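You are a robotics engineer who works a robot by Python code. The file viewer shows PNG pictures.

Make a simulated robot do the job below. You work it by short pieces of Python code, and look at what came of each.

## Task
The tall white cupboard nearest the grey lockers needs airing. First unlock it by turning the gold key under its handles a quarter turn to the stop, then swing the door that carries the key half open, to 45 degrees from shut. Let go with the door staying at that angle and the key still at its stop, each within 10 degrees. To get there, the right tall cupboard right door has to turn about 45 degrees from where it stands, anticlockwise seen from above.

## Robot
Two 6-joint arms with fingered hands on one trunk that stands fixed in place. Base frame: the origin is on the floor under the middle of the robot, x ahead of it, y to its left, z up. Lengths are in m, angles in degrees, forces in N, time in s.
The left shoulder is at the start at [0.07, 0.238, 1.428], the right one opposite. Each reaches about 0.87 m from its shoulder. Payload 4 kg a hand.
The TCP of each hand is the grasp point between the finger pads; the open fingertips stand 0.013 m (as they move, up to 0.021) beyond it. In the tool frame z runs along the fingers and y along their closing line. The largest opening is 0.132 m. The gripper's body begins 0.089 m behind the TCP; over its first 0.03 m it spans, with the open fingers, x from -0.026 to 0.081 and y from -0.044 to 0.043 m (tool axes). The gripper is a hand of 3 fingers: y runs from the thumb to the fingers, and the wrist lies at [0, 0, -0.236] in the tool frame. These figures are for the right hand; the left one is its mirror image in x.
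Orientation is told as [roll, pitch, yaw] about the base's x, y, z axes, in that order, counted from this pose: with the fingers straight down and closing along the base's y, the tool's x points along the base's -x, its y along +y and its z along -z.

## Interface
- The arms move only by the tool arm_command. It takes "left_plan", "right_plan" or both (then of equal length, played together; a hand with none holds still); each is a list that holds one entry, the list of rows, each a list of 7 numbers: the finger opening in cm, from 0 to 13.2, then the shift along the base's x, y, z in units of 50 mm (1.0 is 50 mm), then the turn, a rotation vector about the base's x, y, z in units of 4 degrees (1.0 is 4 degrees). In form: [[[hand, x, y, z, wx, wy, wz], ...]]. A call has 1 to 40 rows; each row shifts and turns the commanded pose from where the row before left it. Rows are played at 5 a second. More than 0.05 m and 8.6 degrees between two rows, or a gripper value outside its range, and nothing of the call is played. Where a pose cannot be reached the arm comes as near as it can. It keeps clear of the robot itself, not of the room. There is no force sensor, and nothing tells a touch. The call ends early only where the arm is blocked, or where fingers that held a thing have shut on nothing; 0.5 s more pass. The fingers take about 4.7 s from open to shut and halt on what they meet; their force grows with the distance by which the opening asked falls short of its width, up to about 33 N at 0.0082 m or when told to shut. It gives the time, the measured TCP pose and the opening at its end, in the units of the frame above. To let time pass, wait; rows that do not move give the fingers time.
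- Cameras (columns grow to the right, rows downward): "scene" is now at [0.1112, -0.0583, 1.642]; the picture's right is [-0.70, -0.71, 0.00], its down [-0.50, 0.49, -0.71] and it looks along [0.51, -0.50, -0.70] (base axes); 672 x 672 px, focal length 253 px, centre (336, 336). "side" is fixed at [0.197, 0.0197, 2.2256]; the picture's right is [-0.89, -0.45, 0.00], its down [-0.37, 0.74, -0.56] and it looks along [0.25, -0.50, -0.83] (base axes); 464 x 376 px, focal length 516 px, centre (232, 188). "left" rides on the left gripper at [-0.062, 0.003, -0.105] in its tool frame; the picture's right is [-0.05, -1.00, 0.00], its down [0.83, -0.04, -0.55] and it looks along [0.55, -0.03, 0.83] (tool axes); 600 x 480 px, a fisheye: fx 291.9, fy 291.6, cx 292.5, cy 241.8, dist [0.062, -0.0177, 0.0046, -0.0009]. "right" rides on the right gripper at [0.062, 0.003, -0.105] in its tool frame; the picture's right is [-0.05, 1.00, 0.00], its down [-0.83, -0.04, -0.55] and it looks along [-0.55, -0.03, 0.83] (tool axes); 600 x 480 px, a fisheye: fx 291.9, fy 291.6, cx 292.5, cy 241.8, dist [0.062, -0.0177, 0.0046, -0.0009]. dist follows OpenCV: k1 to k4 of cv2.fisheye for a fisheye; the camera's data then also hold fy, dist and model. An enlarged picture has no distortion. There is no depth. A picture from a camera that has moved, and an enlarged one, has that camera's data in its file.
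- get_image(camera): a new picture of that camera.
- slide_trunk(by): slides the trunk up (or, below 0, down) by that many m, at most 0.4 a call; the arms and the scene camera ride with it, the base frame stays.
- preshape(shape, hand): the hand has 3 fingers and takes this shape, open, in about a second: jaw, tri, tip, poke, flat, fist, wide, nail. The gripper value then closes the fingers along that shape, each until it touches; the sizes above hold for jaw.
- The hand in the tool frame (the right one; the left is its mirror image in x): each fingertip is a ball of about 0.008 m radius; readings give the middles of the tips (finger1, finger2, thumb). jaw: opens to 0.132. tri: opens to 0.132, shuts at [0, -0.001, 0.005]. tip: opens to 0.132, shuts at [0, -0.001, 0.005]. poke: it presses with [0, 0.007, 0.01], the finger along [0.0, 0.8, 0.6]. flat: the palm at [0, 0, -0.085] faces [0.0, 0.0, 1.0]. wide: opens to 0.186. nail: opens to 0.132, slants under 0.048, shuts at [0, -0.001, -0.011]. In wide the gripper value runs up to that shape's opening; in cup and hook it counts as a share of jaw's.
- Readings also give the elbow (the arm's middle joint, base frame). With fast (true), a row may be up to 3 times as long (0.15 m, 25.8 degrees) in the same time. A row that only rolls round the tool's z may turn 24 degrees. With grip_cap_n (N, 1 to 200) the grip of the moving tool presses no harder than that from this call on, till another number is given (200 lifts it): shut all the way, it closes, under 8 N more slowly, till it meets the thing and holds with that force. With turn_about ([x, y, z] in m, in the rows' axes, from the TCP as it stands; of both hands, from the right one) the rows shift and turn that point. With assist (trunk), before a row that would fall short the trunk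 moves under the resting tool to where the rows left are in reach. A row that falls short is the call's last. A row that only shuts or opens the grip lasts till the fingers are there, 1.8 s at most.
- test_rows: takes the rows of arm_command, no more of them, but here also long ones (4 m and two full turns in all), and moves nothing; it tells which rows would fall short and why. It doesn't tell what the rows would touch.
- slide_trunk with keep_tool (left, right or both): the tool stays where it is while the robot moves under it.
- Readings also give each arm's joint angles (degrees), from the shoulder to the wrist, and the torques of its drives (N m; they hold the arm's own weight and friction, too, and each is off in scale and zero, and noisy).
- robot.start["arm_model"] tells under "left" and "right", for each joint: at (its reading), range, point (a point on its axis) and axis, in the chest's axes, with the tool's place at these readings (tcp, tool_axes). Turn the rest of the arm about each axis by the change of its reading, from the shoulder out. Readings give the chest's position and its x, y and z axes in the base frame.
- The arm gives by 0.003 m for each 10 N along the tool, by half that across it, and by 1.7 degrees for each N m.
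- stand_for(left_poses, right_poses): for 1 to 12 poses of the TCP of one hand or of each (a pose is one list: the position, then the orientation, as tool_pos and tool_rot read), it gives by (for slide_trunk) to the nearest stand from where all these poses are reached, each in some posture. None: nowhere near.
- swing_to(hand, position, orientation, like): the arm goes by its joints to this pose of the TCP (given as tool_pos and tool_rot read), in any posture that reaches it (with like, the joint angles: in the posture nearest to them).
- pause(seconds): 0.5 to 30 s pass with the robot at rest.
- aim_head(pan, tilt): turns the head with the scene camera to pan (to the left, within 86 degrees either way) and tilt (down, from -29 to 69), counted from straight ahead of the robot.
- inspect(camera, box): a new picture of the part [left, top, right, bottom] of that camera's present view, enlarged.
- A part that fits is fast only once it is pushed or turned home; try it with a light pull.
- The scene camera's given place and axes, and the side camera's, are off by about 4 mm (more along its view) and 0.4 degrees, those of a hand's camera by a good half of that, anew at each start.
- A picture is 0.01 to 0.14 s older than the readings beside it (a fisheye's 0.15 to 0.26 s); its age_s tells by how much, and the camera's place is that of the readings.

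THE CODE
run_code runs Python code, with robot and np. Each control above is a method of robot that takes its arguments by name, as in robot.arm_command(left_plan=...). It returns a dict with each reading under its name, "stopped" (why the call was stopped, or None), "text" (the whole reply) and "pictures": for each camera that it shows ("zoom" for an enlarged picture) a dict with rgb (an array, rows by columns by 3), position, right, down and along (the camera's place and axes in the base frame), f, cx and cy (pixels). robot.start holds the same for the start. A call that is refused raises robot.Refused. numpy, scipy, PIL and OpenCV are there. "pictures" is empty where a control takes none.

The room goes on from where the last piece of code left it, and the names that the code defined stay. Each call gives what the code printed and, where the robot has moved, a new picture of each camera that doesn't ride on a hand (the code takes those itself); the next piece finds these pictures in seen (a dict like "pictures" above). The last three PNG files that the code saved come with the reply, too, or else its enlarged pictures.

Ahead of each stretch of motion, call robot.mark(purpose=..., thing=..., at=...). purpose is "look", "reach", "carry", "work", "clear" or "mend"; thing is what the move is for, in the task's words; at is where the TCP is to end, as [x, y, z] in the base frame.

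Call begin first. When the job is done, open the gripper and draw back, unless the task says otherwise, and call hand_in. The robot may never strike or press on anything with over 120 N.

Request:
begin()

```text
The code runs in /workdir/runs/start0.
time_s: 0.0
left_tool_pos: [0.3156, 0.3261, 1.3217]
left_tool_rot: [0.0, 0.2, -0.1]
left_grip_width: 0.1315
left_shape: jaw
left_fingertips: [[-0.0124, 0.0738, 0.0049], [0.0114, 0.0739, 0.0053], [0.0, -0.0744, 0.0037]]
left_joint angles: [14.4, 126.5, 0.0, 137.1, -53.6, 75.4, -52.5]
left_joint torques: [3.58, 7.69, -1.55, -3.76, 0.08, 0.03, 0.04]
left_elbow: [0.0497, 0.4959, 1.6219]
right_tool_pos: [0.4184, -0.4778, 1.4259]
right_tool_rot: [0.0, 0.0, -0.1]
right_grip_width: 0.1319
right_shape: jaw
right_fingertips: [[0.0123, 0.0742, 0.0052], [-0.0129, 0.0746, 0.0044], [0.0, -0.0747, 0.0035]]
right_joint angles: [0.2, 134.3, 0.0, 92.5, -45.7, 88.3, 91.8]
right_joint torques: [5.42, 9.05, -0.37, -3.47, -0.07, 0.03, -0.09]
right_elbow: [0.0969, -0.4661, 1.6498]
trunk travel left (down, up): [-0.873, 0.067]
chest position: [0.0022, -0.0015, 1.4275]
chest axes: [[1.0, -0.0002, -0.0014], [0.0002, 1.0, 0.0002], [0.0014, -0.0002, 1.0]]
head pan, tilt: [-44.6, 44.5]
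at 0 s; pictures: scene, side
```

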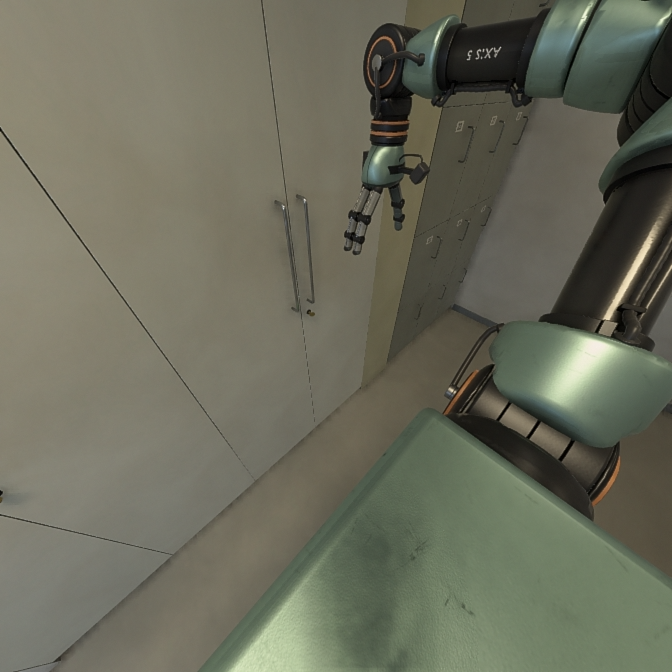

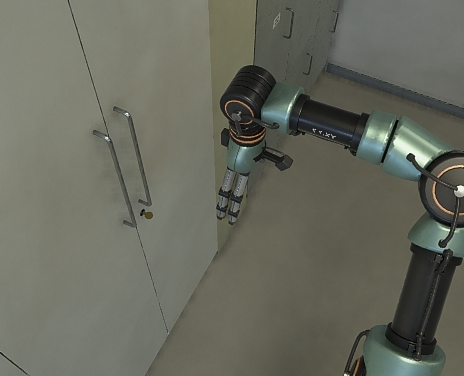

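```python
import json
from PIL import Image
s=robot.start
print({k:v for k,v in s.items() if k not in('pictures','text')})
for c,p in s['pictures'].items():
    print(c,{k:v for k,v in p.items() if k!='rgb'})
z1=robot.inspect(camera='scene',box=[255,185,395,325])
z2=robot.inspect(camera='side',box=[80,90,230,240])
z3=robot.inspect(camera='side',box=[115,180,175,240])
for z in (z1,z2,z3):
    print({k:(v if k!='rgb' else v.shape) for k,v in z['pictures']['zoom'].items()})
```

```text
{'stopped': None, 'time_s': 0.0, 'left_tool_pos': [0.3156, 0.3261, 1.3217], 'left_tool_rot': [0.0, 0.2, -0.1], 'left_grip_width': 0.1315, 'left_shape': 'jaw', 'left_fingertips': [[-0.0124, 0.0738, 0.0049], [0.0114, 0.0739, 0.0053], [0.0, -0.0744, 0.0037]], 'left_joint angles': [14.4, 126.5, 0.0, 137.1, -53.6, 75.4, -52.5], 'left_joint torques': [3.58, 7.69, -1.55, -3.76, 0.08, 0.03, 0.04], 'left_elbow': [0.0497, 0.4959, 1.6219], 'right_tool_pos': [0.4184, -0.4778, 1.4259], 'right_tool_rot': [0.0, 0.0, -0.1], 'right_grip_width': 0.1319, 'right_shape': 'jaw', 'right_fingertips': [[0.0123, 0.0742, 0.0052], [-0.0129, 0.0746, 0.0044], [0.0, -0.0747, 0.0035]], 'right_joint angles': [0.2, 134.3, 0.0, 92.5, -45.7, 88.3, 91.8], 'right_joint torques': [5.42, 9.05, -0.37, -3.47, -0.07, 0.03, -0.09], 'right_elbow': [0.0969, -0.4661, 1.6498], 'trunk travel left (down, up)': [-0.873, 0.067], 'chest position': [0.0022, -0.0015, 1.4275], 'chest axes': [[1.0, -0.0002, -0.0014], [0.0002, 1.0, 0.0002], [0.0014, -0.0002, 1.0]], 'head pan, tilt': [-44.6, 44.5], 'arm_model': {'left': {'at': [14.41, 126.49, 0.0, 137.05, -53.6, 75.38, -52.54], 'range': [[-66.0, 170.0], [-23.0, 147.0], [0.0, 0.0], [2.0, 144.0], [-164.0, 164.0], [-115.0, 115.0], [-172.0, 172.0]], 'point': [[0.0679, 0.1681, 0.0005], [0.0679, 0.2379, 0.0005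], [0.0536, 0.3153, 0.0558], [0.0492, 0.4957, 0.1925], [0.145, 0.4527, 0.1844], [0.3098, 0.3264, 0.1306], [0.3099, 0.3264, 0.0756]], 'axis': [[0.0, -1.0, 0.0002], [0.9682, 0.0, 0.2503], [0.0, 0.0, 0.0], [0.2012, 0.5945, -0.7785], [-0.7686, 0.5885, 0.2508], [0.6082, 0.7938, 0.0011], [-0.002, 0.0001, 1.0]], 'slides': [False, False, False, False, False, False, False], 'tcp': [0.3103, 0.3264, -0.1058], 'tool_axes': [[-1.0, 0.0001, -0.002], [0.0001, 1.0, -0.0001], [0.002, -0.0001, -1.0]]}, 'right': {'at': [0.18, 134.29, 0.0, 92.55, -45.72, 88.34, 91.8], 'range': [[-66.0, 170.0], [-23.0, 147.0], [0.0, 0.0], [2.0, 144.0], [-164.0, 164.0], [-115.0, 115.0], [-172.0, 172.0]], 'point': [[0.0679, -0.1676, 0.0006], [0.0679, -0.2374, 0.0006], [0.0676, -0.3062, 0.0677], [0.0968, -0.4668, 0.2246], [0.1989, -0.485, 0.2428], [0.4133, -0.4782, 0.2371], [0.4134, -0.4782, 0.1821]], 'axis': [[0.0, -1.0, 0.0002], [-1.0, 0.0, -0.0046], [0.0, 0.0, 0.0], [-0.0033, 0.6984, 0.7157], [0.9991, 0.0318, -0.0265], [-0.0318, 0.9995, 0.0001], [0.0025, 0.0002, -1.0]], 'slides': [False, False, False, False, False, False, False], 'tcp': [0.4139, -0.4781, 0.0008], 'tool_axes': [[-1.0, -0.0004, -0.0025], [-0.0004, 1.0, 0.0001], [0.0025, 0.0002, -1.0]]}}}
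scene {'position': array([ 0.1112, -0.0583,  1.642 ]), 'right': array([-0.7025, -0.7117,  0.0009]), 'down': array([-0.5001,  0.4928, -0.7121]), 'along': array([ 0.5063, -0.5007, -0.7021]), 'f': 253.4, 'cx': 336.0, 'cy': 336.0, 'age_s': 0.044}
right {'position': array([ 0.3566, -0.4745,  1.53  ]), 'right': array([ 5.120e-02,  9.987e-01, -6.000e-04]), 'down': array([ 0.8307, -0.0423,  0.555 ]), 'along': array([ 0.5542, -0.0289, -0.8319]), 'f': 291.9, 'cx': 292.5, 'cy': 241.8, 'fy': 291.6, 'dist': array([ 0.062 , -0.0177,  0.0046, -0.0009]), 'model': 'fisheye', 'age_s': 0.172}
left {'position': array([0.3762, 0.3284, 1.4265]), 'right': array([ 0.0502, -0.9988,  0.    ]), 'down': array([-0.8306, -0.0417,  0.5552]), 'along': array([-0.5546, -0.0279, -0.8316]), 'f': 291.9, 'cx': 292.5, 'cy': 241.8, 'fy': 291.6, 'dist': array([ 0.062 , -0.0177,  0.0046, -0.0009]), 'model': 'fisheye', 'age_s': 0.18}
side {'position': array([0.197 , 0.0197, 2.2256]), 'right': array([-0.8923, -0.4514,  0.    ]), 'down': array([-0.374 ,  0.7394, -0.5598]), 'along': array([ 0.2527, -0.4995, -0.8287]), 'f': 516.5, 'cx': 232.0, 'cy': 188.0, 'age_s': 0.043}
{'position': array([ 0.1112, -0.0583,  1.642 ]), 'right': array([-0.7025, -0.7117,  0.0009]), 'down': array([-0.5001,  0.4928, -0.7121]), 'along': array([ 0.5063, -0.5007, -0.7021]), 'f': 1216.2, 'cx': 388.8, 'cy': 724.8, 'age_s': 0.044, 'rgb': (672, 672, 3)}
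{'position': array([0.197 , 0.0197, 2.2256]), 'right': array([-0.8923, -0.4514,  0.    ]), 'down': array([-0.374 ,  0.7394, -0.5598]), 'along': array([ 0.2527, -0.4995, -0.8287]), 'f': 1294.8, 'cx': 425.0, 'cy': 245.7, 'age_s': 0.043, 'rgb': (376, 464, 3)}
{'position': array([0.197 , 0.0197, 2.2256]), 'right': array([-0.8923, -0.4514,  0.    ]), 'down': array([-0.374 ,  0.7394, -0.5598]), 'along': array([ 0.2527, -0.4995, -0.8287]), 'f': 3236.9, 'cx': 777.2, 'cy': 50.1, 'age_s': 0.043, 'rgb': (376, 464, 3)}
at 0 s; pictures: 002_zoom.png, 003_zoom.png, 004_zoom.png
```

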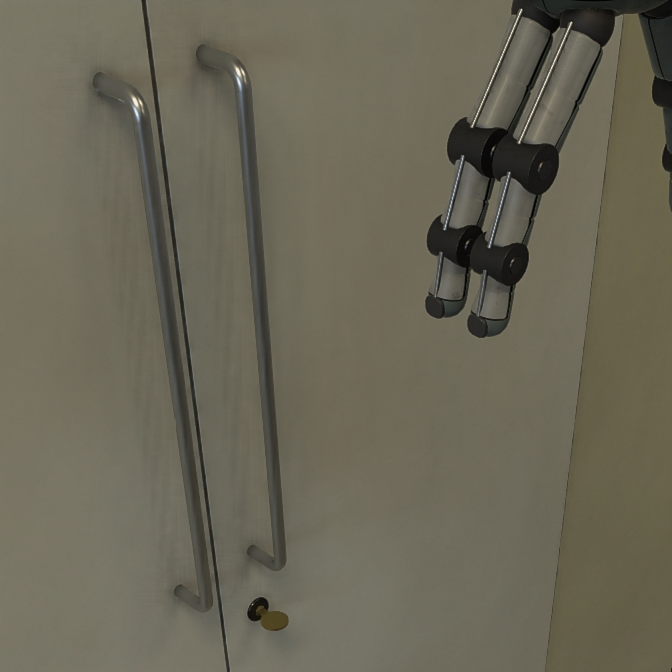

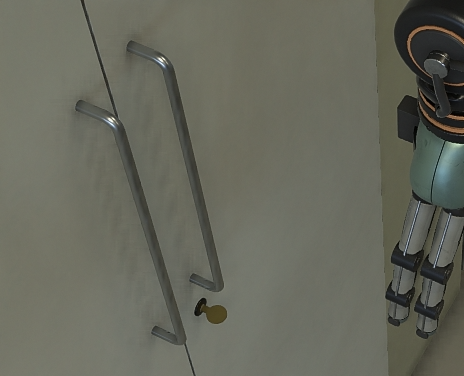

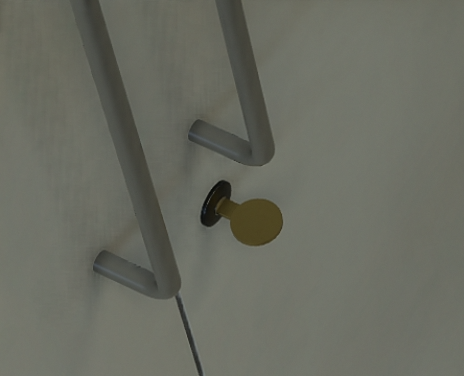

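```python
import cv2
from scipy.spatial.transform import Rotation as Rot
def ray(p,u,v):
    if p.get('model')=='fisheye':
        K=np.array([[p['f'],0,p['cx']],[0,p['fy'],p['cy']],[0,0,1]])
        x,y=cv2.fisheye.undistortPoints(np.array([[[u,v]]],float),K,np.array(p['dist']))[0,0]
    else:
        x=(u-p['cx'])/p['f'];y=(v-p['cy'])/p.get('fy',p['f'])
    d=np.array(p['along'])+x*np.array(p['right'])+y*np.array(p['down'])
    return np.array(p['position']),d/np.linalg.norm(d)
def tri(*rs):
    A=np.zeros((3,3));b=np.zeros(3)
    for o,d in rs:
        M=np.eye(3)-np.outer(d,d);A+=M;b+=M@o
    X=np.linalg.solve(A,b)
    return X,[float(np.linalg.norm(np.cross(X-o,d))) for o,d in rs]
def proj(p,X):
    d=np.array(X)-p['position']
    c=np.array([d@p['right'],d@p['down'],d@p['along']])
    if p.get('model')=='fisheye':
        K=np.array([[p['f'],0,p['cx']],[0,p['fy'],p['cy']],[0,0,1]])
        return cv2.fisheye.projectPoints(c.reshape(1,1,3),np.zeros(3),np.zeros(3),K,np.array(p['dist']))[0][0,0]
    return np.array([p['cx']+p['f']*c[0]/c[2],p['cy']+p.get('fy',p['f'])*c[1]/c[2]])
def hit(r,n,c):
    o,d=r;n=np.array(n,float);return o+d*(c-n@o)/(n@d)
Z1,Z2,Z3=[z['pictures']['zoom'] for z in(z1,z2,z3)]
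np.set_printoptions(precision=4,suppress=True)
pts={'keybow':((274.5,620.5),Z3,(257,222)),'lock':((258,609),Z3,(215.5,203.5)),
'Rh_low_base':((251,551),Z3,(194,130)),'Lh_low_base':((178,591),Z3,(99,262)),
'Rh_top_base':((202,55),Z2,(131,47)),'Lh_top_base':((100,82),Z2,(80,105.5)),
'Rh_low_corner':((279,564),Z3,(260,154)),'Lh_low_corner':((205,605),Z3,(167,287)),
'Rh_top_corner':((240,70),Z2,(166,63)),'Lh_top_corner':((137,100),Z2,(117,123))}
for k,(a,Z,b) in pts.items():
    print(k,*tri(ray(Z1,*a),ray(Z,*b)))
S0=s['pictures']['scene'];D0=s['pictures']['side']
for uv in [(361,388),(315,424),(254,481),(173,554),(388,362),(60,657)]:
    print('scene floor',uv,hit(ray(S0,*uv),[0,0,1],0))
for uv in [(217,252),(168,332)]:
    print('side floor',uv,hit(ray(D0,*uv),[0,0,1],0))
z4=robot.inspect(camera='scene',box=[290,290,335,335])
z5=robot.inspect(camera='scene',box=[240,320,420,500])
z6=robot.inspect(camera='side',box=[130,200,280,350])
```

```text
keybow [ 0.7378 -0.5405  0.9897] [0.0021801266431815108, 0.00218012664318168]
lock [ 0.7597 -0.5408  0.9892] [0.002338409518123637, 0.0023384095181236335]
Rh_low_base [ 0.7606 -0.5405  1.0493] [0.0019462360103811676, 0.0019462360103812148]
Lh_low_base [ 0.761  -0.4668  1.0488] [0.0017521890682126004, 0.0017521890682125967]
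Rh_top_base [ 0.7541 -0.5362  1.4179] [0.0008880281739779453, 0.0008880281739778745]
Lh_top_base [ 0.7548 -0.4639  1.4182] [0.0008335825241937735, 0.0008335825241936933]
Rh_low_corner [ 0.7261 -0.5406  1.0546] [0.00223597906828122, 0.002235979068281]
Lh_low_corner [ 0.7262 -0.4669  1.0549] [0.0016389708923323957, 0.0016389708923324638]
Rh_top_corner [ 0.7181 -0.5351  1.4174] [0.0012575984095747194, 0.0012575984095745815]
Lh_top_corner [ 0.7182 -0.4627  1.4172] [0.0007021018307828013, 0.0007021018307829417]
scene floor (361, 388) [ 0.7585 -0.9678  0.    ]
scene floor (315, 424) [ 0.7871 -0.5262  0.    ]
scene floor (254, 481) [ 0.7732 -0.0411  0.    ]
scene floor (173, 554) [0.7703 0.4174 0.    ]
scene floor (388, 362) [ 0.7698 -1.3215  0.    ]
scene floor (60, 657) [0.7638 0.8611 0.    ]
side floor (217, 252) [ 0.7726 -0.9586  0.    ]
side floor (168, 332) [ 0.7823 -0.5169  0.    ]
at 0 s; pictures: 005_zoom.png, 006_zoom.png, 007_zoom.png
```

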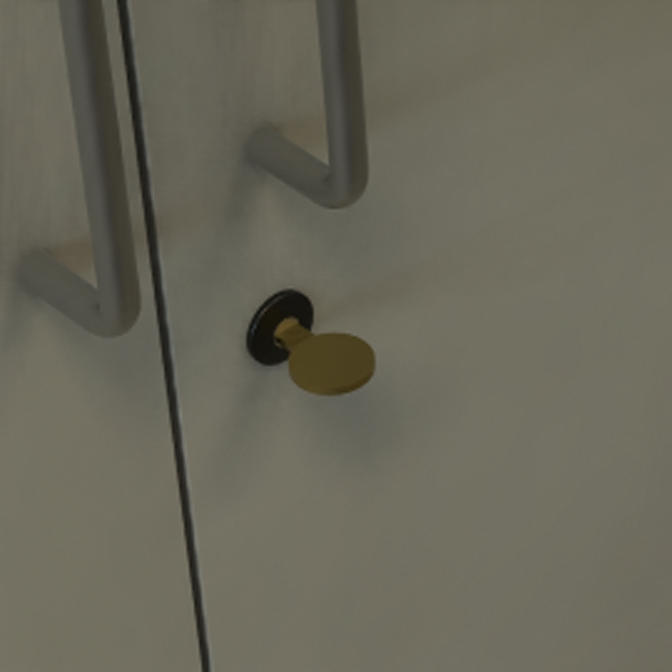

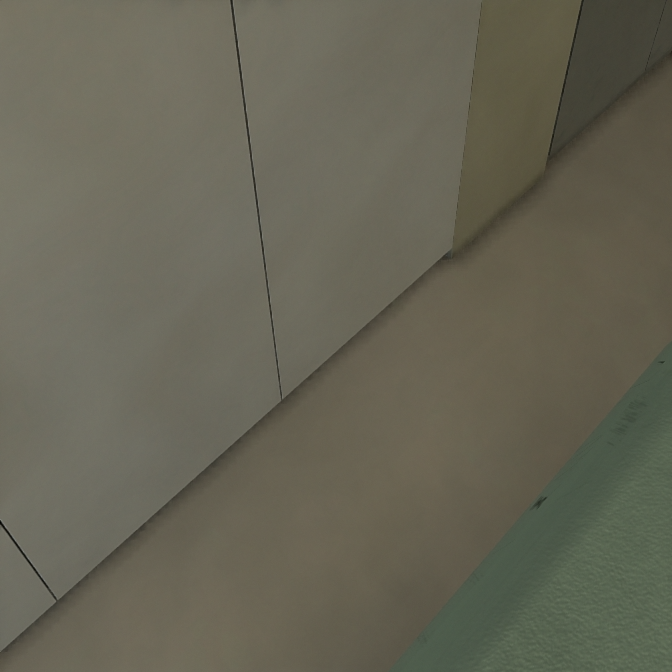

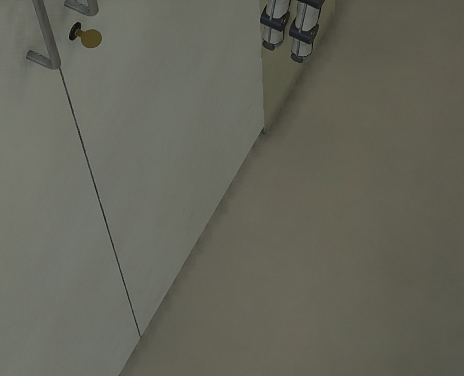

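```python
g=robot.get_image(camera='right');Image.fromarray(g['pictures']['right']['rgb']).save('r0.png')
g2=robot.get_image(camera='left');Image.fromarray(g2['pictures']['left']['rgb']).save('l0.png')
z=robot.inspect(camera='scene',box=[320,130,450,260]);Image.fromarray(z['pictures']['zoom']['rgb']).save('h0.png')
```

```text
at 0 s; pictures: r0.png, l0.png, h0.png
```

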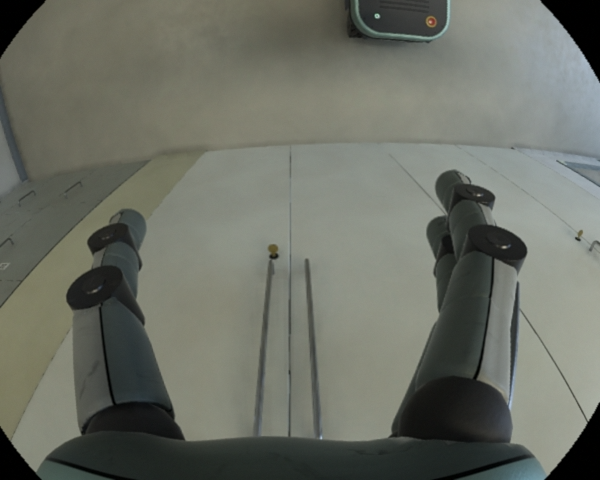

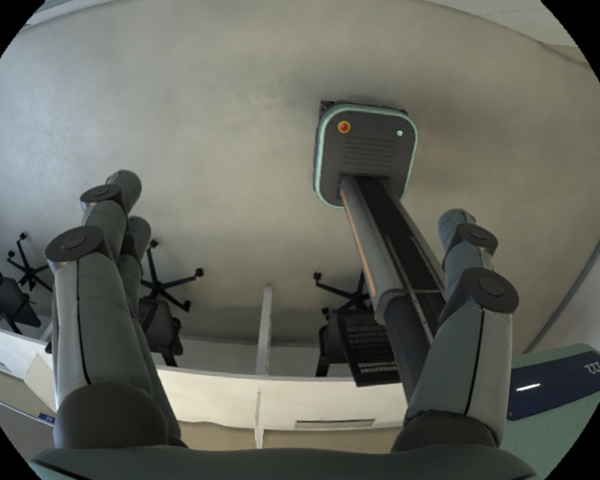

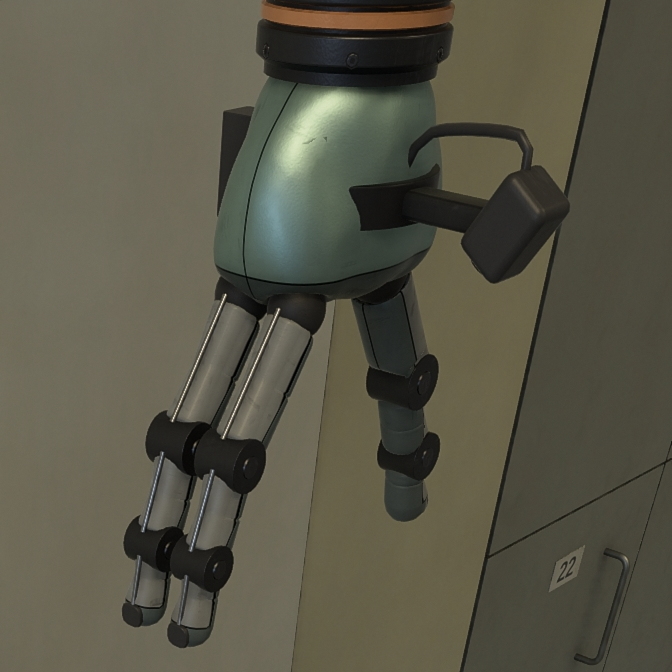

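```python
from scipy.optimize import least_squares
AM=s['arm_model']['right']
q0=np.array(AM['at']);P=np.array(AM['point']);AX=np.array(AM['axis']);RG=np.array(AM['range'])
T0=np.array(AM['tcp']);A0=np.array(AM['tool_axes']).T
idx=[0,1,3,4,5,6]
def fk(q,chest=np.array([0.0022,-0.0015,1.4275]),full=False):
    R=np.eye(3);t=np.zeros(3);pts=[]
    for i in range(7):
        pts.append(R@P[i]+t+chest)
        if i==2: continue
        Ri=Rot.from_rotvec(AX[i]/np.linalg.norm(AX[i])*np.radians(q[i]-q0[i])).as_matrix()
        t=t+R@(P[i]-Ri@P[i]);R=R@Ri
    out=(R@T0+t+chest,R@A0)
    return out+(np.array(pts),) if full else out
def ik(p,R,qs,cz):
    ch=np.array([0.0022,-0.0015,cz])
    def f(x):
        q=np.zeros(7);q[idx]=x
        pp,RR=fk(q,ch)
        return np.r_[(pp-p)*10,Rot.from_matrix(RR@R.T).as_rotvec()]
    r=least_squares(f,np.clip(np.array(qs)[idx],RG[idx,0]+.01,RG[idx,1]-.01),bounds=(RG[idx,0],RG[idx,1]))
    q=np.zeros(7);q[idx]=r.x
    return q,np.linalg.norm(r.fun)
B=np.diag([-1.,1,-1])
def rpy2R(a): return Rot.from_euler('xyz',a,degrees=True).as_matrix()@B
def R2rpy(R): return Rot.from_matrix(R@B).as_euler('xyz',degrees=True)
def rx(a): return Rot.from_euler('x',a,degrees=True).as_matrix()
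def ry(a): return Rot.from_euler('y',a,degrees=True).as_matrix()
def rz(a): return Rot.from_euler('z',a,degrees=True).as_matrix()
Rf=ry(-90)@B  # z=+x,y=+y,x=-z
print(Rf)
key=np.array([0.733,-0.540,0.99])
rng=np.random.default_rng(0)
for cz in (1.43,1.3,1.2,1.1,1.0):
    sols=[]
    for k in range(25):
        qs=rng.uniform(RG[:,0],RG[:,1])
        q,e=ik(key,Rf,qs,cz)
        if e<1e-3 and not any(np.abs(q-x).max()<1 for x in sols): sols.append(q)
    print(cz)
    for q in sols: print('  ',q.round(0),fk(q,np.array([0,0,cz]),True)[2][3])
zr=robot.inspect(camera='right',box=[243,220,323,300])
print({k:(v if k!='rgb' else v.shape) for k,v in zr['pictures']['zoom'].items()})
zr2=robot.inspect(camera='right',box=[550,210,600,260])
zr3=robot.inspect(camera='right',box=[130,130,330,330])
```

```text
[[-0.  0.  1.]
 [ 0.  1.  0.]
 [-1.  0. -0.]]
1.43
1.3
   [ 27.  33.   0.  47. 144. -24. 154.] [ 0.217  -0.4103  1.0736]
   [ 27.  33.   0.  47. -36.  24. -26.] [ 0.217  -0.4103  1.0737]
1.2
   [ 23.  40.   0.  67. -73.  15.  20.] [ 0.1925 -0.4426  0.9861]
   [  23.   40.    0.   67.  107.  -15. -160.] [ 0.1925 -0.4425  0.986 ]
1.1
   [  27.   46.    0.   77. -109.   20.   63.] [ 0.1946 -0.4681  0.9153]
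   [  27.   46.    0.   77.   71.  -20. -117.] [ 0.1946 -0.4681  0.9153]
   [-56. 134.   0.  77. -54. -48. 102.] [ 0.2688 -0.468   1.201 ]
   [-56. 134.   0.  77. 126.  48. -78.] [ 0.2688 -0.468   1.201 ]
1.0
   [-39. 131.   0.  81. -59. -34. 102.] [ 0.2242 -0.4792  1.1445]
   [  36.   49.    0.   81.   60.  -31. -103.] [ 0.2168 -0.4794  0.8492]
   [-39. 131.   0.  81. 121.  34. -78.] [ 0.2242 -0.4793  1.1445]
   [  36.   49.    0.   81. -120.   31.   77.] [ 0.2168 -0.4794  0.8492]
{'position': array([ 0.3566, -0.4745,  1.53  ]), 'right': array([ 0.0512,  0.9987, -0.0006]), 'down': array([ 0.8307, -0.0423,  0.555 ]), 'along': array([ 0.5542, -0.0289, -0.8319]), 'f': 2152.2, 'cx': 371.9, 'cy': 162.3, 'age_s': 0.172, 'rgb': (600, 600, 3)}
at 0 s; pictures: 011_zoom.png, 012_zoom.png, 013_zoom.png
```

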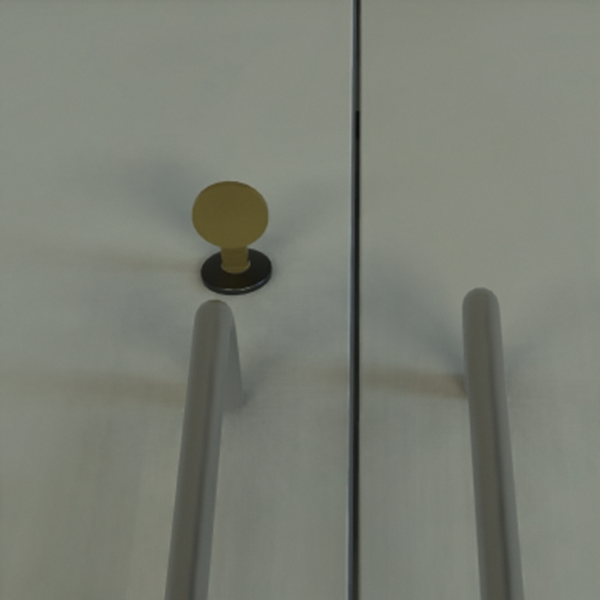

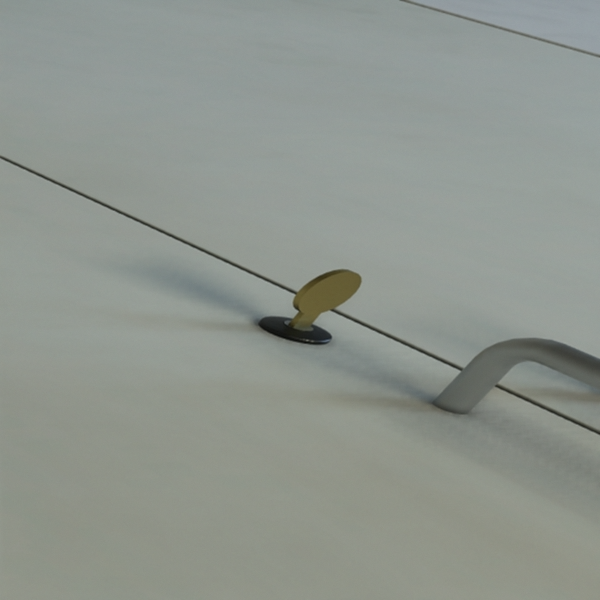

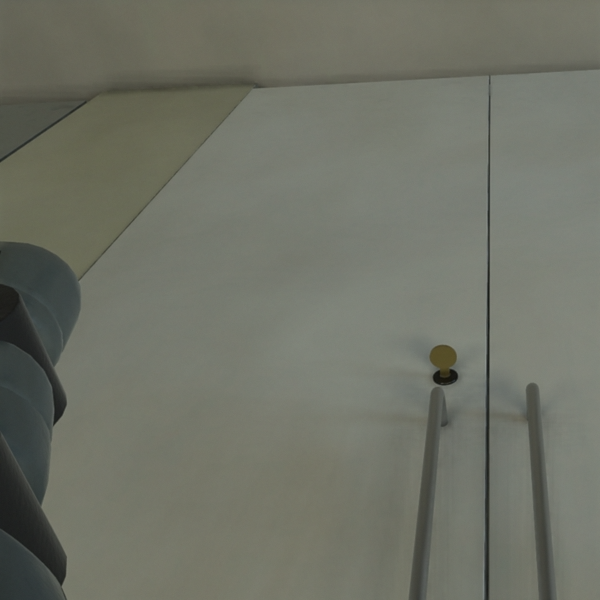

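```python
ZR=zr['pictures']['zoom'];ZR3=zr3['pictures']['zoom'];ZR2=zr2['pictures']['zoom']
Z4,Z5,Z6=[z['pictures']['zoom'] for z in(z4,z5,z6)]
print('bow',*tri(ray(Z4,332,363),ray(Z3,257,222),ray(ZR,230.5,214.5)))
print('lock',*tri(ray(Z4,281,328),ray(Z3,216.5,204),ray(ZR,236,269)))
print('bow side+hand',*tri(ray(Z3,257,222),ray(ZR,230.5,214.5)))
print('bow scene+hand',*tri(ray(Z4,332,363),ray(ZR,230.5,214.5)))
print('hinge bottom',*tri(ray(Z5,453,248),ray(Z6,263,127),ray(ZR3,253,88)))
print('gap bottom',*tri(ray(Z5,282,400),ray(Z6,140,336),ray(ZR3,490,75)))
for nm,Z,uvs in [('scene hinge',Z5,[(453,248),(481,3)]),('scene hinge2',Z1,[(547,670),(621,30)]),('side hinge',Z6,[(263,127),(260,10)]),('hand hinge',ZR3,[(253,88),(81,279)]),('hand gap',ZR3,[(490,75),(487,598)]),('scene gap',Z5,[(282,400),(231,2)]),('scene gap2',Z1,[(227,670),(144,2)])]:
    print(nm,[hit(ray(Z,*uv),[1,0,0],0.758) for uv in uvs])
print('bottom edge hand',[hit(ray(ZR3,*uv),[0,0,1],0.02) for uv in [(253,88),(490,75),(598,70)]])
print('bottom edge scene',[hit(ray(Z5,*uv),[0,0,1],0.02) for uv in [(453,248),(282,400),(57,600)]])
print('other key',hit(ray(ZR2,297,328),[0,0,1],0.99))
H=np.array([0.76,-0.955,0])
for cz in (1.1,1.06,1.03):
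    print('cz',cz)
    q=np.array([-47,132,0,80,-56,-41,12.])
    for nm,p,R in [('pre',key-[0.12,0,0],rx(-90)@Rf),('key',key,rx(-90)@Rf),('cw',key,Rf),('back',key-[.05,0,0],Rf)]:
        q,e=ik(p,R,q,cz);print('  ',nm,q.round(0),round(e,4))
    for a in (0,15,30,45,50):
        p=H+rz(a)@(np.array([0.726,-0.54,1.13])-H)
        q,e=ik(p,rz(a-18)@Rf,q,cz);print('  ',a,p,q.round(0),round(e,4),fk(q,np.array([0,0,cz]),True)[2][3])
```

```text
bow [ 0.7348 -0.5384  0.9919] [0.0023551260266579904, 0.0029651368503565974, 0.0024500873095146453]
lock [ 0.7562 -0.5386  0.9912] [0.0024432540266950864, 0.002973999052944031, 0.002541171919550125]
bow side+hand [ 0.7392 -0.5393  0.9846] [0.0019494467893947586, 0.00194944678939497]
bow scene+hand [ 0.7283 -0.5365  0.998 ] [0.00045298263369630023, 0.000452982633696202]
hinge bottom [ 0.7617 -0.9641  0.0181] [0.006466611638698418, 0.010187947260879624, 0.00480707777825873]
gap bottom [ 0.7605 -0.5044  0.0252] [0.003811845347479708, 0.009304381947535568, 0.006605847420633929]
scene hinge [array([ 0.758 , -0.969 ,  0.0201]), array([ 0.758 , -0.9626,  0.6842])]
scene hinge2 [array([ 0.758 , -0.9683,  0.6515]), array([ 0.758 , -0.961 ,  1.3519])]
side hinge [array([ 0.758 , -0.9377,  0.0632]), array([ 0.758 , -0.9473,  0.4577])]
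hand hinge [array([ 0.758 , -0.9661,  0.0137]), array([ 0.758 , -0.9619,  0.7722])]
hand gap [array([ 0.758 , -0.5033,  0.0092]), array([ 0.758 , -0.4995,  1.2204])]
scene gap [array([ 0.758 , -0.5072,  0.0241]), array([ 0.758 , -0.5038,  0.9672])]
scene gap2 [array([ 0.758 , -0.5034,  0.9455]), array([ 0.758 , -0.5034,  1.451 ])]
bottom edge hand [array([ 0.7563, -0.964 ,  0.02  ]), array([ 0.7551, -0.5031,  0.02  ]), array([ 0.7563, -0.2959,  0.02  ])]
bottom edge scene [array([ 0.758 , -0.9691,  0.02  ]), array([ 0.7596, -0.5084,  0.02  ]), array([ 0.7612, -0.0472,  0.02  ])]
other key [0.7495 0.3792 0.99  ]
cz 1.1
   pre [-24.  90.   0. 100. -71. -32. -21.] 0.1434
   key [-56. 134.   0.  77. -54. -48.  12.] 0.0
   cw [-56. 134.   0.  77. -54. -48. 102.] 0.0
   back [-45. 122.   0.  89. -59. -44.  91.] 0.0
   0 [ 0.726 -0.54   1.13 ] [-33. 139.   0.  91. -10. -38.  64.] 0.0 [ 0.2238 -0.4492  1.2863]
   15 [ 0.6197 -0.5629  1.13  ] [ 11.  90.   0. 103.  39. -30. -37.] 0.2679 [ 0.0973 -0.5579  1.1064]
   30 [ 0.5231 -0.6126  1.13  ] [  12.   89.    0.   57.  164.  -70. -167.] 0.4397 [ 0.0981 -0.5579  1.1028]
   45 [ 0.4425 -0.6856  1.13  ] [  17.   88.    0.   36.  164.  -92. -172.] 0.1864 [ 0.0998 -0.5577  1.0988]
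   50 [ 0.4202 -0.7143  1.13  ] [  20.   88.    0.   29.  161.  -96. -172.] 0.0456 [ 0.1007 -0.5576  1.0984]
cz 1.06
   pre [-20.  90.   0. 102. -65. -33. -27.] 0.2378
   key [-49. 132.   0.  80. -56. -42.  11.] 0.0
   cw [-49. 132.   0.  80. -56. -42. 101.] 0.0
   back [-36. 119.   0.  91. -60. -37.  88.] 0.0
   0 [ 0.726 -0.54   1.13 ] [-29. 140.   0.  90.  -6. -33.  61.] 0.0 [ 0.2109 -0.4455  1.2604]
   15 [ 0.6197 -0.5629  1.13  ] [ 18.  90.   0.  99.  60. -30. -58.] 0.1991 [ 0.0964 -0.5579  1.0698]
   30 [ 0.5231 -0.6126  1.13  ] [  22.   90.    0.   60.  152.  -69. -155.] 0.404 [ 0.0957 -0.5579  1.0718]
   45 [ 0.4425 -0.6856  1.13  ] [  23.   90.    0.   38.  160.  -90. -166.] 0.1619 [ 0.0954 -0.5579  1.0724]
   50 [ 0.4202 -0.7143  1.13  ] [  25.   90.    0.   31.  159.  -94. -167.] 0.0235 [ 0.0951 -0.5579  1.0732]
cz 1.03
   pre [-16.  90.   0. 104. -53. -34. -39.] 0.2954
   key [-44. 131.   0.  81. -57. -38.  11.] 0.0
   cw [-44. 131.   0.  81. -57. -38. 101.] 0.0
   back [-30. 117.   0.  92. -60. -31.  86.] 0.0
   0 [ 0.726 -0.54   1.13 ] [-26. 141.   0.  88.  -3. -30.  58.] 0.0 [ 0.203  -0.4408  1.2404]
   15 [ 0.6197 -0.5629  1.13  ] [ 21.  90.   0.  98.  65. -29. -64.] 0.1316 [ 0.0958 -0.5579  1.0415]
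   30 [ 0.5231 -0.6126  1.13  ] [  29.   90.    0.   63.  142.  -67. -145.] 0.3605 [ 0.094  -0.5579  1.0453]
   45 [ 0.4425 -0.6856  1.13  ] [  31.   90.    0.   40.  152.  -89. -160.] 0.1323 [ 0.0934 -0.5579  1.0463]
   50 [ 0.4202 -0.7143  1.13  ] [  44.   87.    0.   33.  141.  -95. -160.] 0.0 [ 0.1021 -0.5574  1.0386]
at 0 s; pictures: none, as the robot has not moved
```

```python
H=np.array([0.76,-0.962,0])
hb=np.array([0.722,-0.537,0])
def doorpose(a,z,yaw,pitch,roll=0,adv=0.005):
    R=rz(yaw)@ry(-pitch)@rx(roll)@Rf
    p=H+rz(a)@(hb-H)+[0,0,z]+adv*R[:,2]
    return p,R
for cz in (1.33,1.3,1.27):
    q,e=ik(key,Rf,[27,33,0,47,-36,24,-26],cz);print('CZ',cz,'key',q.round(0),round(e,3))
    for z,pitch,y0,y1 in [(1.10,0,-15,25),(1.10,10,-15,20),(1.10,15,-15,15),(1.10,15,-20,25),(1.10,20,-15,15)]:
        print(' z',z,'pitch',pitch,y0,y1)
        qq=q.copy()
        for a in (0,7,15,22,30,38,45):
            p,R=doorpose(a,z,y0+(y1-y0)*a/45,pitch)
            qq,e=ik(p,R,qq,cz);print('     ',a,qq.round(0),round(e,3))
```

```text
CZ 1.33 key [ 31.  30.   0.  36. -31.  30. -36.] 0.0
 z 1.1 pitch 0 -15 25
      0 [ 19.  33.   0.  75. -13.  -9. -45.] 0.0
      7 [  7.  45.   0.  83. -15.  -5. -31.] 0.0
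      15 [ -9.  60.   0.  88.  58.  10. -88.] 0.0
      22 [-29.  78.   0.  87.  63.  30. -75.] 0.0
      30 [-48.  90.   0.  76.  63.  57. -62.] 0.056
      38 [-53.  90.   0.  63.  54.  70. -49.] 0.027
      45 [-21.  74.   0.  43.  11.  77. -26.] 0.0
 z 1.1 pitch 10 -15 20
      0 [  21.   31.    0.   67.   49.   10. -111.] 0.0
      7 [  9.  40.   0.  77.  45.  12. -96.] 0.0
      15 [ -5.  52.   0.  82.  45.  20. -82.] 0.0
      22 [-18.  64.   0.  82.  48.  33. -73.] 0.0
      30 [-32.  75.   0.  77.  52.  50. -64.] 0.0
      38 [-35.  76.   0.  64.  43.  64. -50.] 0.0
      45 [-19.  69.   0.  45.  19.  77. -33.] 0.0
 z 1.1 pitch 15 -15 15
      0 [ 22.  29.   0.  62.  32.  18. -96.] 0.0
      7 [ 10.  37.   0.  73.  36.  19. -90.] 0.0
      15 [ -3.  48.   0.  79.  42.  25. -83.] 0.0
      22 [-15.  58.   0.  80.  46.  35. -76.] 0.0
      30 [-27.  68.   0.  76.  50.  50. -68.] 0.0
      38 [-32.  72.   0.  66.  45.  63. -56.] 0.0
      45 [-24.  68.   0.  49.  29.  74. -40.] 0.0
 z 1.1 pitch 15 -20 25
      0 [  22.   27.    0.   63.   50.   19. -116.] 0.0
      7 [  10.   36.    0.   74.   47.   18. -102.] 0.0
      15 [ -3.  48.   0.  79.  42.  25. -83.] 0.0
      22 [-14.  58.   0.  78.  41.  37. -70.] 0.0
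      30 [-23.  66.   0.  71.  38.  53. -57.] 0.0
      38 [-19.  66.   0.  55.  24.  69. -40.] 0.0
      45 [ 10.  60.   0.  19.  -7.  95. -24.] 0.0
 z 1.1 pitch 20 -15 15
      0 [ 25.  27.   0.  55.  24.  27. -89.] 0.0
      7 [ 13.  35.   0.  67.  29.  26. -85.] 0.0
      15 [  0.  44.   0.  74.  34.  32. -79.] 0.0
      22 [-10.  53.   0.  76.  39.  40. -73.] 0.0
      30 [-20.  62.   0.  72.  41.  53. -64.] 0.0
      38 [-24.  65.   0.  62.  37.  66. -52.] 0.0
      45 [-15.  63.   0.  44.  23.  78. -38.] 0.0
CZ 1.3 key [ 27.  33.   0.  47. -36.  24. -26.] 0.0
 z 1.1 pitch 0 -15 25
      0 [ 20.  35.   0.  79.  -5. -14. -53.] 0.0
      7 [  7.  48.   0.  87.  -4.  -9. -39.] 0.0
      15 [-12.  67.   0.  91. -98. -11.  75.] 0.0
      22 [ -39.   90.    0.   87. -101.  -42.  101.] 0.063
      30 [ -45.   90.    0.   73. -120.  -60.  122.] 0.144
      38 [ -49.   90.    0.   60. -130.  -74.  135.] 0.105
      45 [ -59.   93.    0.   50. -126.  -84.  140.] 0.0
 z 1.1 pitch 10 -15 20
      0 [  20.   32.    0.   72.   78.    7. -138.] 0.0
      7 [   8.   43.    0.   82.   67.    9. -116.] 0.0
      15 [ -7.  57.   0.  87.  59.  19. -92.] 0.0
      22 [-24.  73.   0.  87.  65.  36. -81.] 0.0
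      30 [-48.  90.   0.  79.  74.  63. -71.] 0.038
      38 [-54.  90.   0.  66.  65.  75. -57.] 0.037
      45 [-35.  78.   0.  52.  37.  77. -38.] 0.0
 z 1.1 pitch 15 -15 15
      0 [  21.   31.    0.   68.   44.   14. -106.] 0.0
      7 [   9.   40.    0.   78.   49.   15. -100.] 0.0
      15 [ -5.  52.   0.  84.  54.  23. -91.] 0.0
      22 [-19.  65.   0.  85.  60.  36. -83.] 0.0
      30 [-40.  82.   0.  81.  70.  58. -75.] 0.0
      38 [-56.  90.   0.  71.  74.  76. -64.] 0.009
      45 [-38.  77.   0.  56.  47.  76. -46.] 0.0
 z 1.1 pitch 15 -20 25
      0 [  22.   29.    0.   69.   65.   16. -130.] 0.0
      7 [  10.   39.    0.   79.   61.   15. -114.] 0.0
      15 [ -5.  52.   0.  84.  54.  23. -91.] 0.0
      22 [-18.  65.   0.  83.  53.  37. -77.] 0.0
      30 [-33.  76.   0.  76.  54.  56. -64.] 0.0
      38 [-31.  75.   0.  61.  39.  69. -46.] 0.0
      45 [ -7.  66.   0.  36.   9.  86. -25.] 0.0
 z 1.1 pitch 20 -15 15
      0 [ 23.  29.   0.  62.  31.  22. -95.] 0.0
      7 [ 11.  37.   0.  73.  37.  22. -90.] 0.0
      15 [ -2.  48.   0.  80.  44.  29. -84.] 0.0
      22 [-14.  59.   0.  81.  50.  39. -78.] 0.0
      30 [-28.  70.   0.  77.  55.  54. -70.] 0.0
      38 [-35.  74.   0.  68.  52.  68. -58.] 0.0
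      45 [-26.  70.   0.  52.  37.  76. -42.] 0.0
CZ 1.27 key [ 25.  35.   0.  55. -44.  20. -15.] 0.0
 z 1.1 pitch 0 -15 25
      0 [ 21.  37.   0.  82.   1. -18. -56.] 0.0
      7 [  8.  51.   0.  90.   2. -12. -41.] 0.0
      15 [-16.  76.   0.  95. -82. -16.  68.] 0.0
      22 [ -37.   90.    0.   86. -105.  -45.  104.] 0.156
      30 [ -42.   90.    0.   70. -125.  -64.  128.] 0.224
      38 [ -45.   90.    0.   57. -134.  -77.  140.] 0.175
      45 [ -48.   90.    0.   47. -137.  -85.  147.] 0.059
 z 1.1 pitch 10 -15 20
      0 [ 21.  34.   0.  76. -64.  -7.   5.] 0.0
      7 [  8.  46.   0.  86. -83.  -8.  38.] 0.0
      15 [  -9.   63.    0.   91. -105.  -19.   78.] 0.0
      22 [-39.  90.   0.  90. -93. -50.  93.] 0.022
      30 [ -46.   90.    0.   77. -108.  -66.  112.] 0.126
      38 [ -51.   90.    0.   64. -117.  -78.  127.] 0.119
      45 [ -55.   90.    0.   53. -121.  -86.  136.] 0.036
 z 1.1 pitch 15 -15 15
      0 [  21.   33.    0.   72.   62.   10. -123.] 0.0
      7 [   9.   43.    0.   82.   65.   13. -114.] 0.0
      15 [ -7.  57.   0.  88.  67.  23. -99.] 0.0
      22 [-26.  75.   0.  89.  75.  41. -90.] 0.0
      30 [-47.  90.   0.  81.  80.  67. -76.] 0.075
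      38 [-53.  90.   0.  69.  72.  79. -61.] 0.096
      45 [-58.  90.   0.  58.  69.  86. -51.] 0.039
 z 1.1 pitch 15 -20 25
      0 [  22.   30.    0.   73.   84.   14. -148.] 0.0
      7 [   9.   41.    0.   83.   79.   14. -130.] 0.0
      15 [ -7.  57.   0.  88.  67.  23. -99.] 0.0
      22 [-25.  75.   0.  88.  69.  41. -84.] 0.0
      30 [-46.  90.   0.  78.  73.  67. -69.] 0.045
      38 [-51.  90.   0.  64.  64.  79. -53.] 0.024
      45 [-20.  73.   0.  44.  23.  83. -29.] 0.0
 z 1.1 pitch 20 -15 15
      0 [  23.   31.    0.   67.   40.   17. -102.] 0.0
      7 [ 11.  40.   0.  78.  47.  19. -98.] 0.0
      15 [ -4.  53.   0.  84.  54.  27. -91.] 0.0
      22 [-18.  66.   0.  86.  62.  40. -84.] 0.0
      30 [-48.  90.   0.  82.  82.  69. -78.] 0.001
      38 [-54.  90.   0.  70.  75.  80. -64.] 0.03
      45 [-44.  82.   0.  58.  57.  81. -49.] 0.0
at 0 s; pictures: none, as the robot has not moved
```

```python
cz=1.3225;ch=np.array([0.0022,-0.0015,cz])
Rk=rx(90)@Rf
print(Rk,R2rpy(Rk))
for px in (0.60,0.56):
    pre=np.array([px,-0.538,0.992])
    qp,e=ik(pre,Rk,[5,35,0,70,-40,35,70],cz);print(qp.round(1),e)
    a0=fk(q0,ch)[0]
    for t in np.linspace(0,1,11):
        p,R,pts=fk(q0+(qp-q0)*t,ch,True)
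        u=(pre-a0)/np.linalg.norm(pre-a0)
        print(round(t,1),p,R[:,2],'wrist',pts[5],'dev',round(np.linalg.norm(np.cross(p-a0,u)),3))
poses=[list(key)+list(R2rpy(Rk)),list(key)+list(R2rpy(rx(180)@Rf))]
for a in (0,15,30,38,45):
    p,R=doorpose(a,1.09,-18+a*0.8,15,180);poses.append(list(p)+list(R2rpy(R)))
print(robot.stand_for(right_poses=[[float(x) for x in p] for p in poses])['text'])
```

```text
[[-0.  0.  1.]
 [ 1.  0.  0.]
 [-0.  1. -0.]] [ 90.   0. -90.]
[-7.  45.5  0.  77.3 15.9 18.2 30.2] 5.6187467998772515e-15
0.0 [ 0.4161 -0.4796  1.3233] [ 0.0025  0.0002 -1.    ] wrist [ 0.4155 -0.4797  1.5596] dev 0.0
0.1 [ 0.4483 -0.4588  1.294 ] [ 0.1297  0.2583 -0.9573] wrist [ 0.4176 -0.5199  1.5202] dev 0.03
0.2 [ 0.48   -0.4414  1.276 ] [ 0.2605  0.4801 -0.8376] wrist [ 0.4184 -0.5549  1.4739] dev 0.059
0.3 [ 0.5107 -0.4322  1.2655] [ 0.3933  0.6399 -0.6602] wrist [ 0.4177 -0.5835  1.4215] dev 0.082
0.4 [ 0.5394 -0.4341  1.2573] [ 0.5251  0.7212 -0.4518] wrist [ 0.4153 -0.6045  1.364 ] dev 0.098
0.5 [ 0.565  -0.4473  1.2454] [ 0.6514  0.7187 -0.2432] wrist [ 0.4111 -0.6172  1.3028] dev 0.107
0.6 [ 0.586  -0.4697  1.224 ] [ 0.7664  0.6391 -0.0644] wrist [ 0.405  -0.6207  1.2391] dev 0.107
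0.7 [ 0.6012 -0.4966  1.1888] [0.864  0.4999 0.0597] wrist [ 0.397  -0.6147  1.1746] dev 0.098
0.8 [ 0.609  -0.5216  1.1376] [0.9383 0.3269 0.1131] wrist [ 0.3873 -0.5988  1.1108] dev 0.079
0.9 [ 0.6088 -0.5377  1.0709] [0.9845 0.1503 0.0909] wrist [ 0.3761 -0.5732  1.0494] dev 0.047
1.0 [ 0.6   -0.538  0.992] [ 1. -0.  0.] wrist [ 0.3637 -0.538   0.9919] dev 0.0
[-17.3  51.1   0.   83.8  38.7  21.6  13.1] 1.9334352266631127e-14
0.0 [ 0.4161 -0.4796  1.3233] [ 0.0025  0.0002 -1.    ] wrist [ 0.4155 -0.4797  1.5596] dev 0.0
0.1 [ 0.4443 -0.4469  1.2894] [ 0.0971  0.2883 -0.9526] wrist [ 0.4214 -0.515   1.5145] dev 0.041
0.2 [ 0.4719 -0.4186  1.2703] [ 0.2009  0.5365 -0.8197] wrist [ 0.4245 -0.5454  1.4639] dev 0.078
0.3 [ 0.4993 -0.4011  1.2614] [ 0.3172  0.7144 -0.6237] wrist [ 0.4243 -0.5699  1.4088] dev 0.105
0.4 [ 0.5258 -0.3982  1.2564] [ 0.4452  0.8027 -0.3968] wrist [ 0.4206 -0.588   1.3501] dev 0.122
0.5 [ 0.5502 -0.4108  1.2478] [ 0.5797  0.7958 -0.1751] wrist [ 0.4132 -0.5989  1.2891] dev 0.128
0.6 [ 0.5701 -0.4363  1.2287] [0.7117 0.7025 0.0074] wrist [ 0.402  -0.6023  1.2268] dev 0.123
0.7 [ 0.5831 -0.4693  1.1941] [0.8297 0.5443 0.124 ] wrist [ 0.3871 -0.598   1.1647] dev 0.109
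0.8 [ 0.5867 -0.5026  1.1419] [0.9223 0.3518 0.1599] wrist [ 0.3688 -0.5857  1.104 ] dev 0.085
0.9 [ 0.5792 -0.528   1.0731] [0.9806 0.1595 0.1142] wrist [ 0.3475 -0.5656  1.046 ] dev 0.05
1.0 [ 0.56  -0.538  0.992] [ 1. -0.  0.] wrist [ 0.3237 -0.538   0.9919] dev 0.0
solution.py:74: UserWarning: Gimbal lock detected. Setting third angle to zero since it is not possible to uniquely determine all angles.
by: None
at 0 s; pictures: scene, side
```

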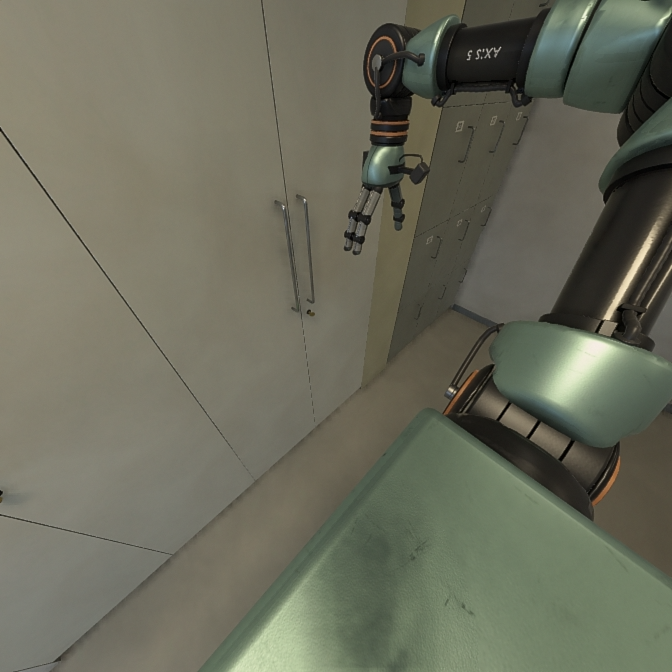

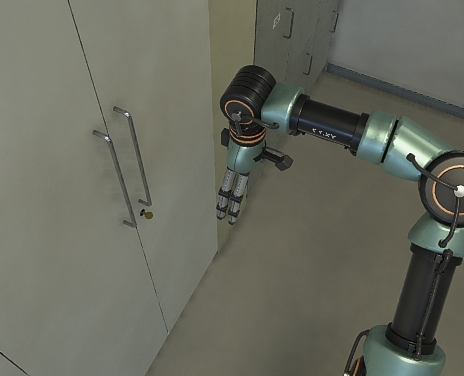

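```python
import warnings;warnings.filterwarnings('ignore')
def PP(p,R): return [float(x) for x in list(p)+list(R2rpy(R))]
def sf(ps):
    r=robot.stand_for(right_poses=ps);return r.get('by')
for p in poses: print(np.array(p),sf([[float(x) for x in p]]))
print('key set',sf([PP(key,rx(a)@Rf) for a in (0,45,90,135,180)]))
```

```text
[  0.733  -0.54    0.99   90.      0.    -90.   ] -0.4
[  0.733  -0.54    0.99  180.     90.      0.   ] -0.4
[  0.7266  -0.5385   1.0913 180.      75.     -18.    ] -0.3
[  0.6181  -0.5618   1.0913 180.      75.      -6.    ] -0.2
[  0.5194  -0.6124   1.0913 180.      75.       6.    ] -0.1
[  0.4731  -0.6495   1.0913 180.      75.      12.4   ] -0.1
[  0.4372  -0.6869   1.0913 180.      75.      18.    ] None
key set -0.4
at 0 s; pictures: scene, side
```

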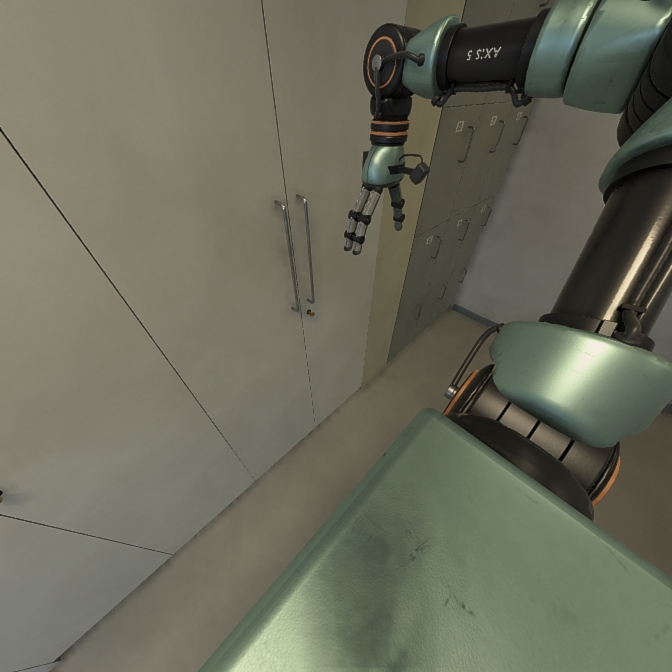

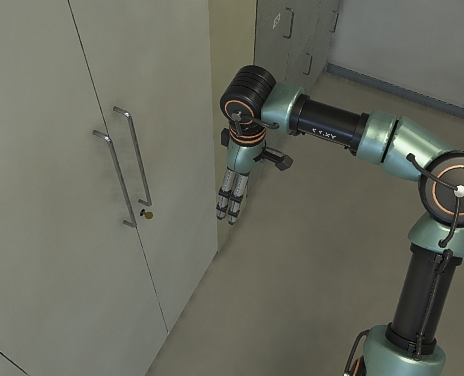

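```python
def row(g,p0,R0,p1,R1):
    return [float(g*100)]+[float(x) for x in (np.array(p1)-p0)/0.05]+[float(x) for x in np.degrees(Rot.from_matrix(R1@R0.T).as_rotvec())/4]
p_now=np.array(s['right_tool_pos']);R_now=rpy2R(s['right_tool_rot'])
for nm,p,R in [('pre',np.array([0.6,-0.538,0.992+0.105]),Rk),('key.1',key+[0,0,0.105],Rk),('key.15',key+[0,0,0.15],Rk),('key.2',key+[0,0,0.2],Rk),('key.3',key+[0,0,0.3],Rk)]:
    r=robot.test_rows(right_plan=[[row(0.132,p_now,R_now,p,R)]]);print(nm,r['text']);print()
# along the joint path
ch0=np.array([0.0022,-0.0015,1.4275])
qp,e=ik(np.array([0.6,-0.538,0.992+0.105]),Rk,[5,35,0,70,-40,35,70],1.4275)
rows=[];pp,RR=p_now,R_now
for t in np.linspace(0,1,21)[1:]:
    p,R=fk(q0+(qp-q0)*t,ch0);rows.append(row(0.132,pp,RR,p,R));pp,RR=p,R
for x in (0.64,0.68,0.71,0.733):
    p=np.array([x,-0.538,0.992+0.105]);rows.append(row(0.132,pp,RR,p,Rk));pp,RR=p,Rk
for a in (22.5,45,67.5,90):
    R=rx(a)@Rk;rows.append(row(0.132,pp,RR,p,R));RR=R
print(robot.test_rows(right_plan=[rows])['text'])
```

```text
pre right hand would fall short: row 1 (row 1: the arm can't take that pose from this posture; short by 0.292 m and 92.0 degrees; another posture of the arm reaches the last pose; with assist the robot looks for a place from which the rows are in reach)
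right fingertips at the last pose, as now bent (base frame): [[0.603, -0.526, 1.172], [0.603, -0.55, 1.172], [0.602, -0.539, 1.023]]

key.1 every row is in reach
right fingertips at the last pose, as now bent (base frame): [[0.736, -0.528, 1.17], [0.736, -0.552, 1.17], [0.735, -0.541, 1.021]]

key.15 every row is in reach
right fingertips at the last pose, as now bent (base frame): [[0.736, -0.528, 1.215], [0.736, -0.552, 1.215], [0.735, -0.541, 1.066]]

key.2 right hand would fall short: row 1 (row 1: joint 1 at its end (1 is at the shoulder); short by 0.04 m and 12.0 degrees; another posture of the arm reaches the last pose; with assist the robot looks for a place from which the rows are in reach)
right fingertips at the last pose, as now bent (base frame): [[0.736, -0.528, 1.265], [0.736, -0.552, 1.265], [0.735, -0.541, 1.116]]

key.3 every row is in reach
right fingertips at the last pose, as now bent (base frame): [[0.736, -0.528, 1.365], [0.736, -0.552, 1.365], [0.735, -0.541, 1.216]]

right hand would fall short: row 10, 11, 12 (row 10: the arm can't take that pose from this posture; short by 0.013 m and 6.0 degrees; another posture of the arm reaches the last pose; with assist the robot looks for a place from which the rows are in reach)
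right fingertips at the last pose, as now bent (base frame): [[0.736, -0.613, 1.11], [0.736, -0.613, 1.086], [0.735, -0.464, 1.098]]
at 0 s; pictures: scene, side
```

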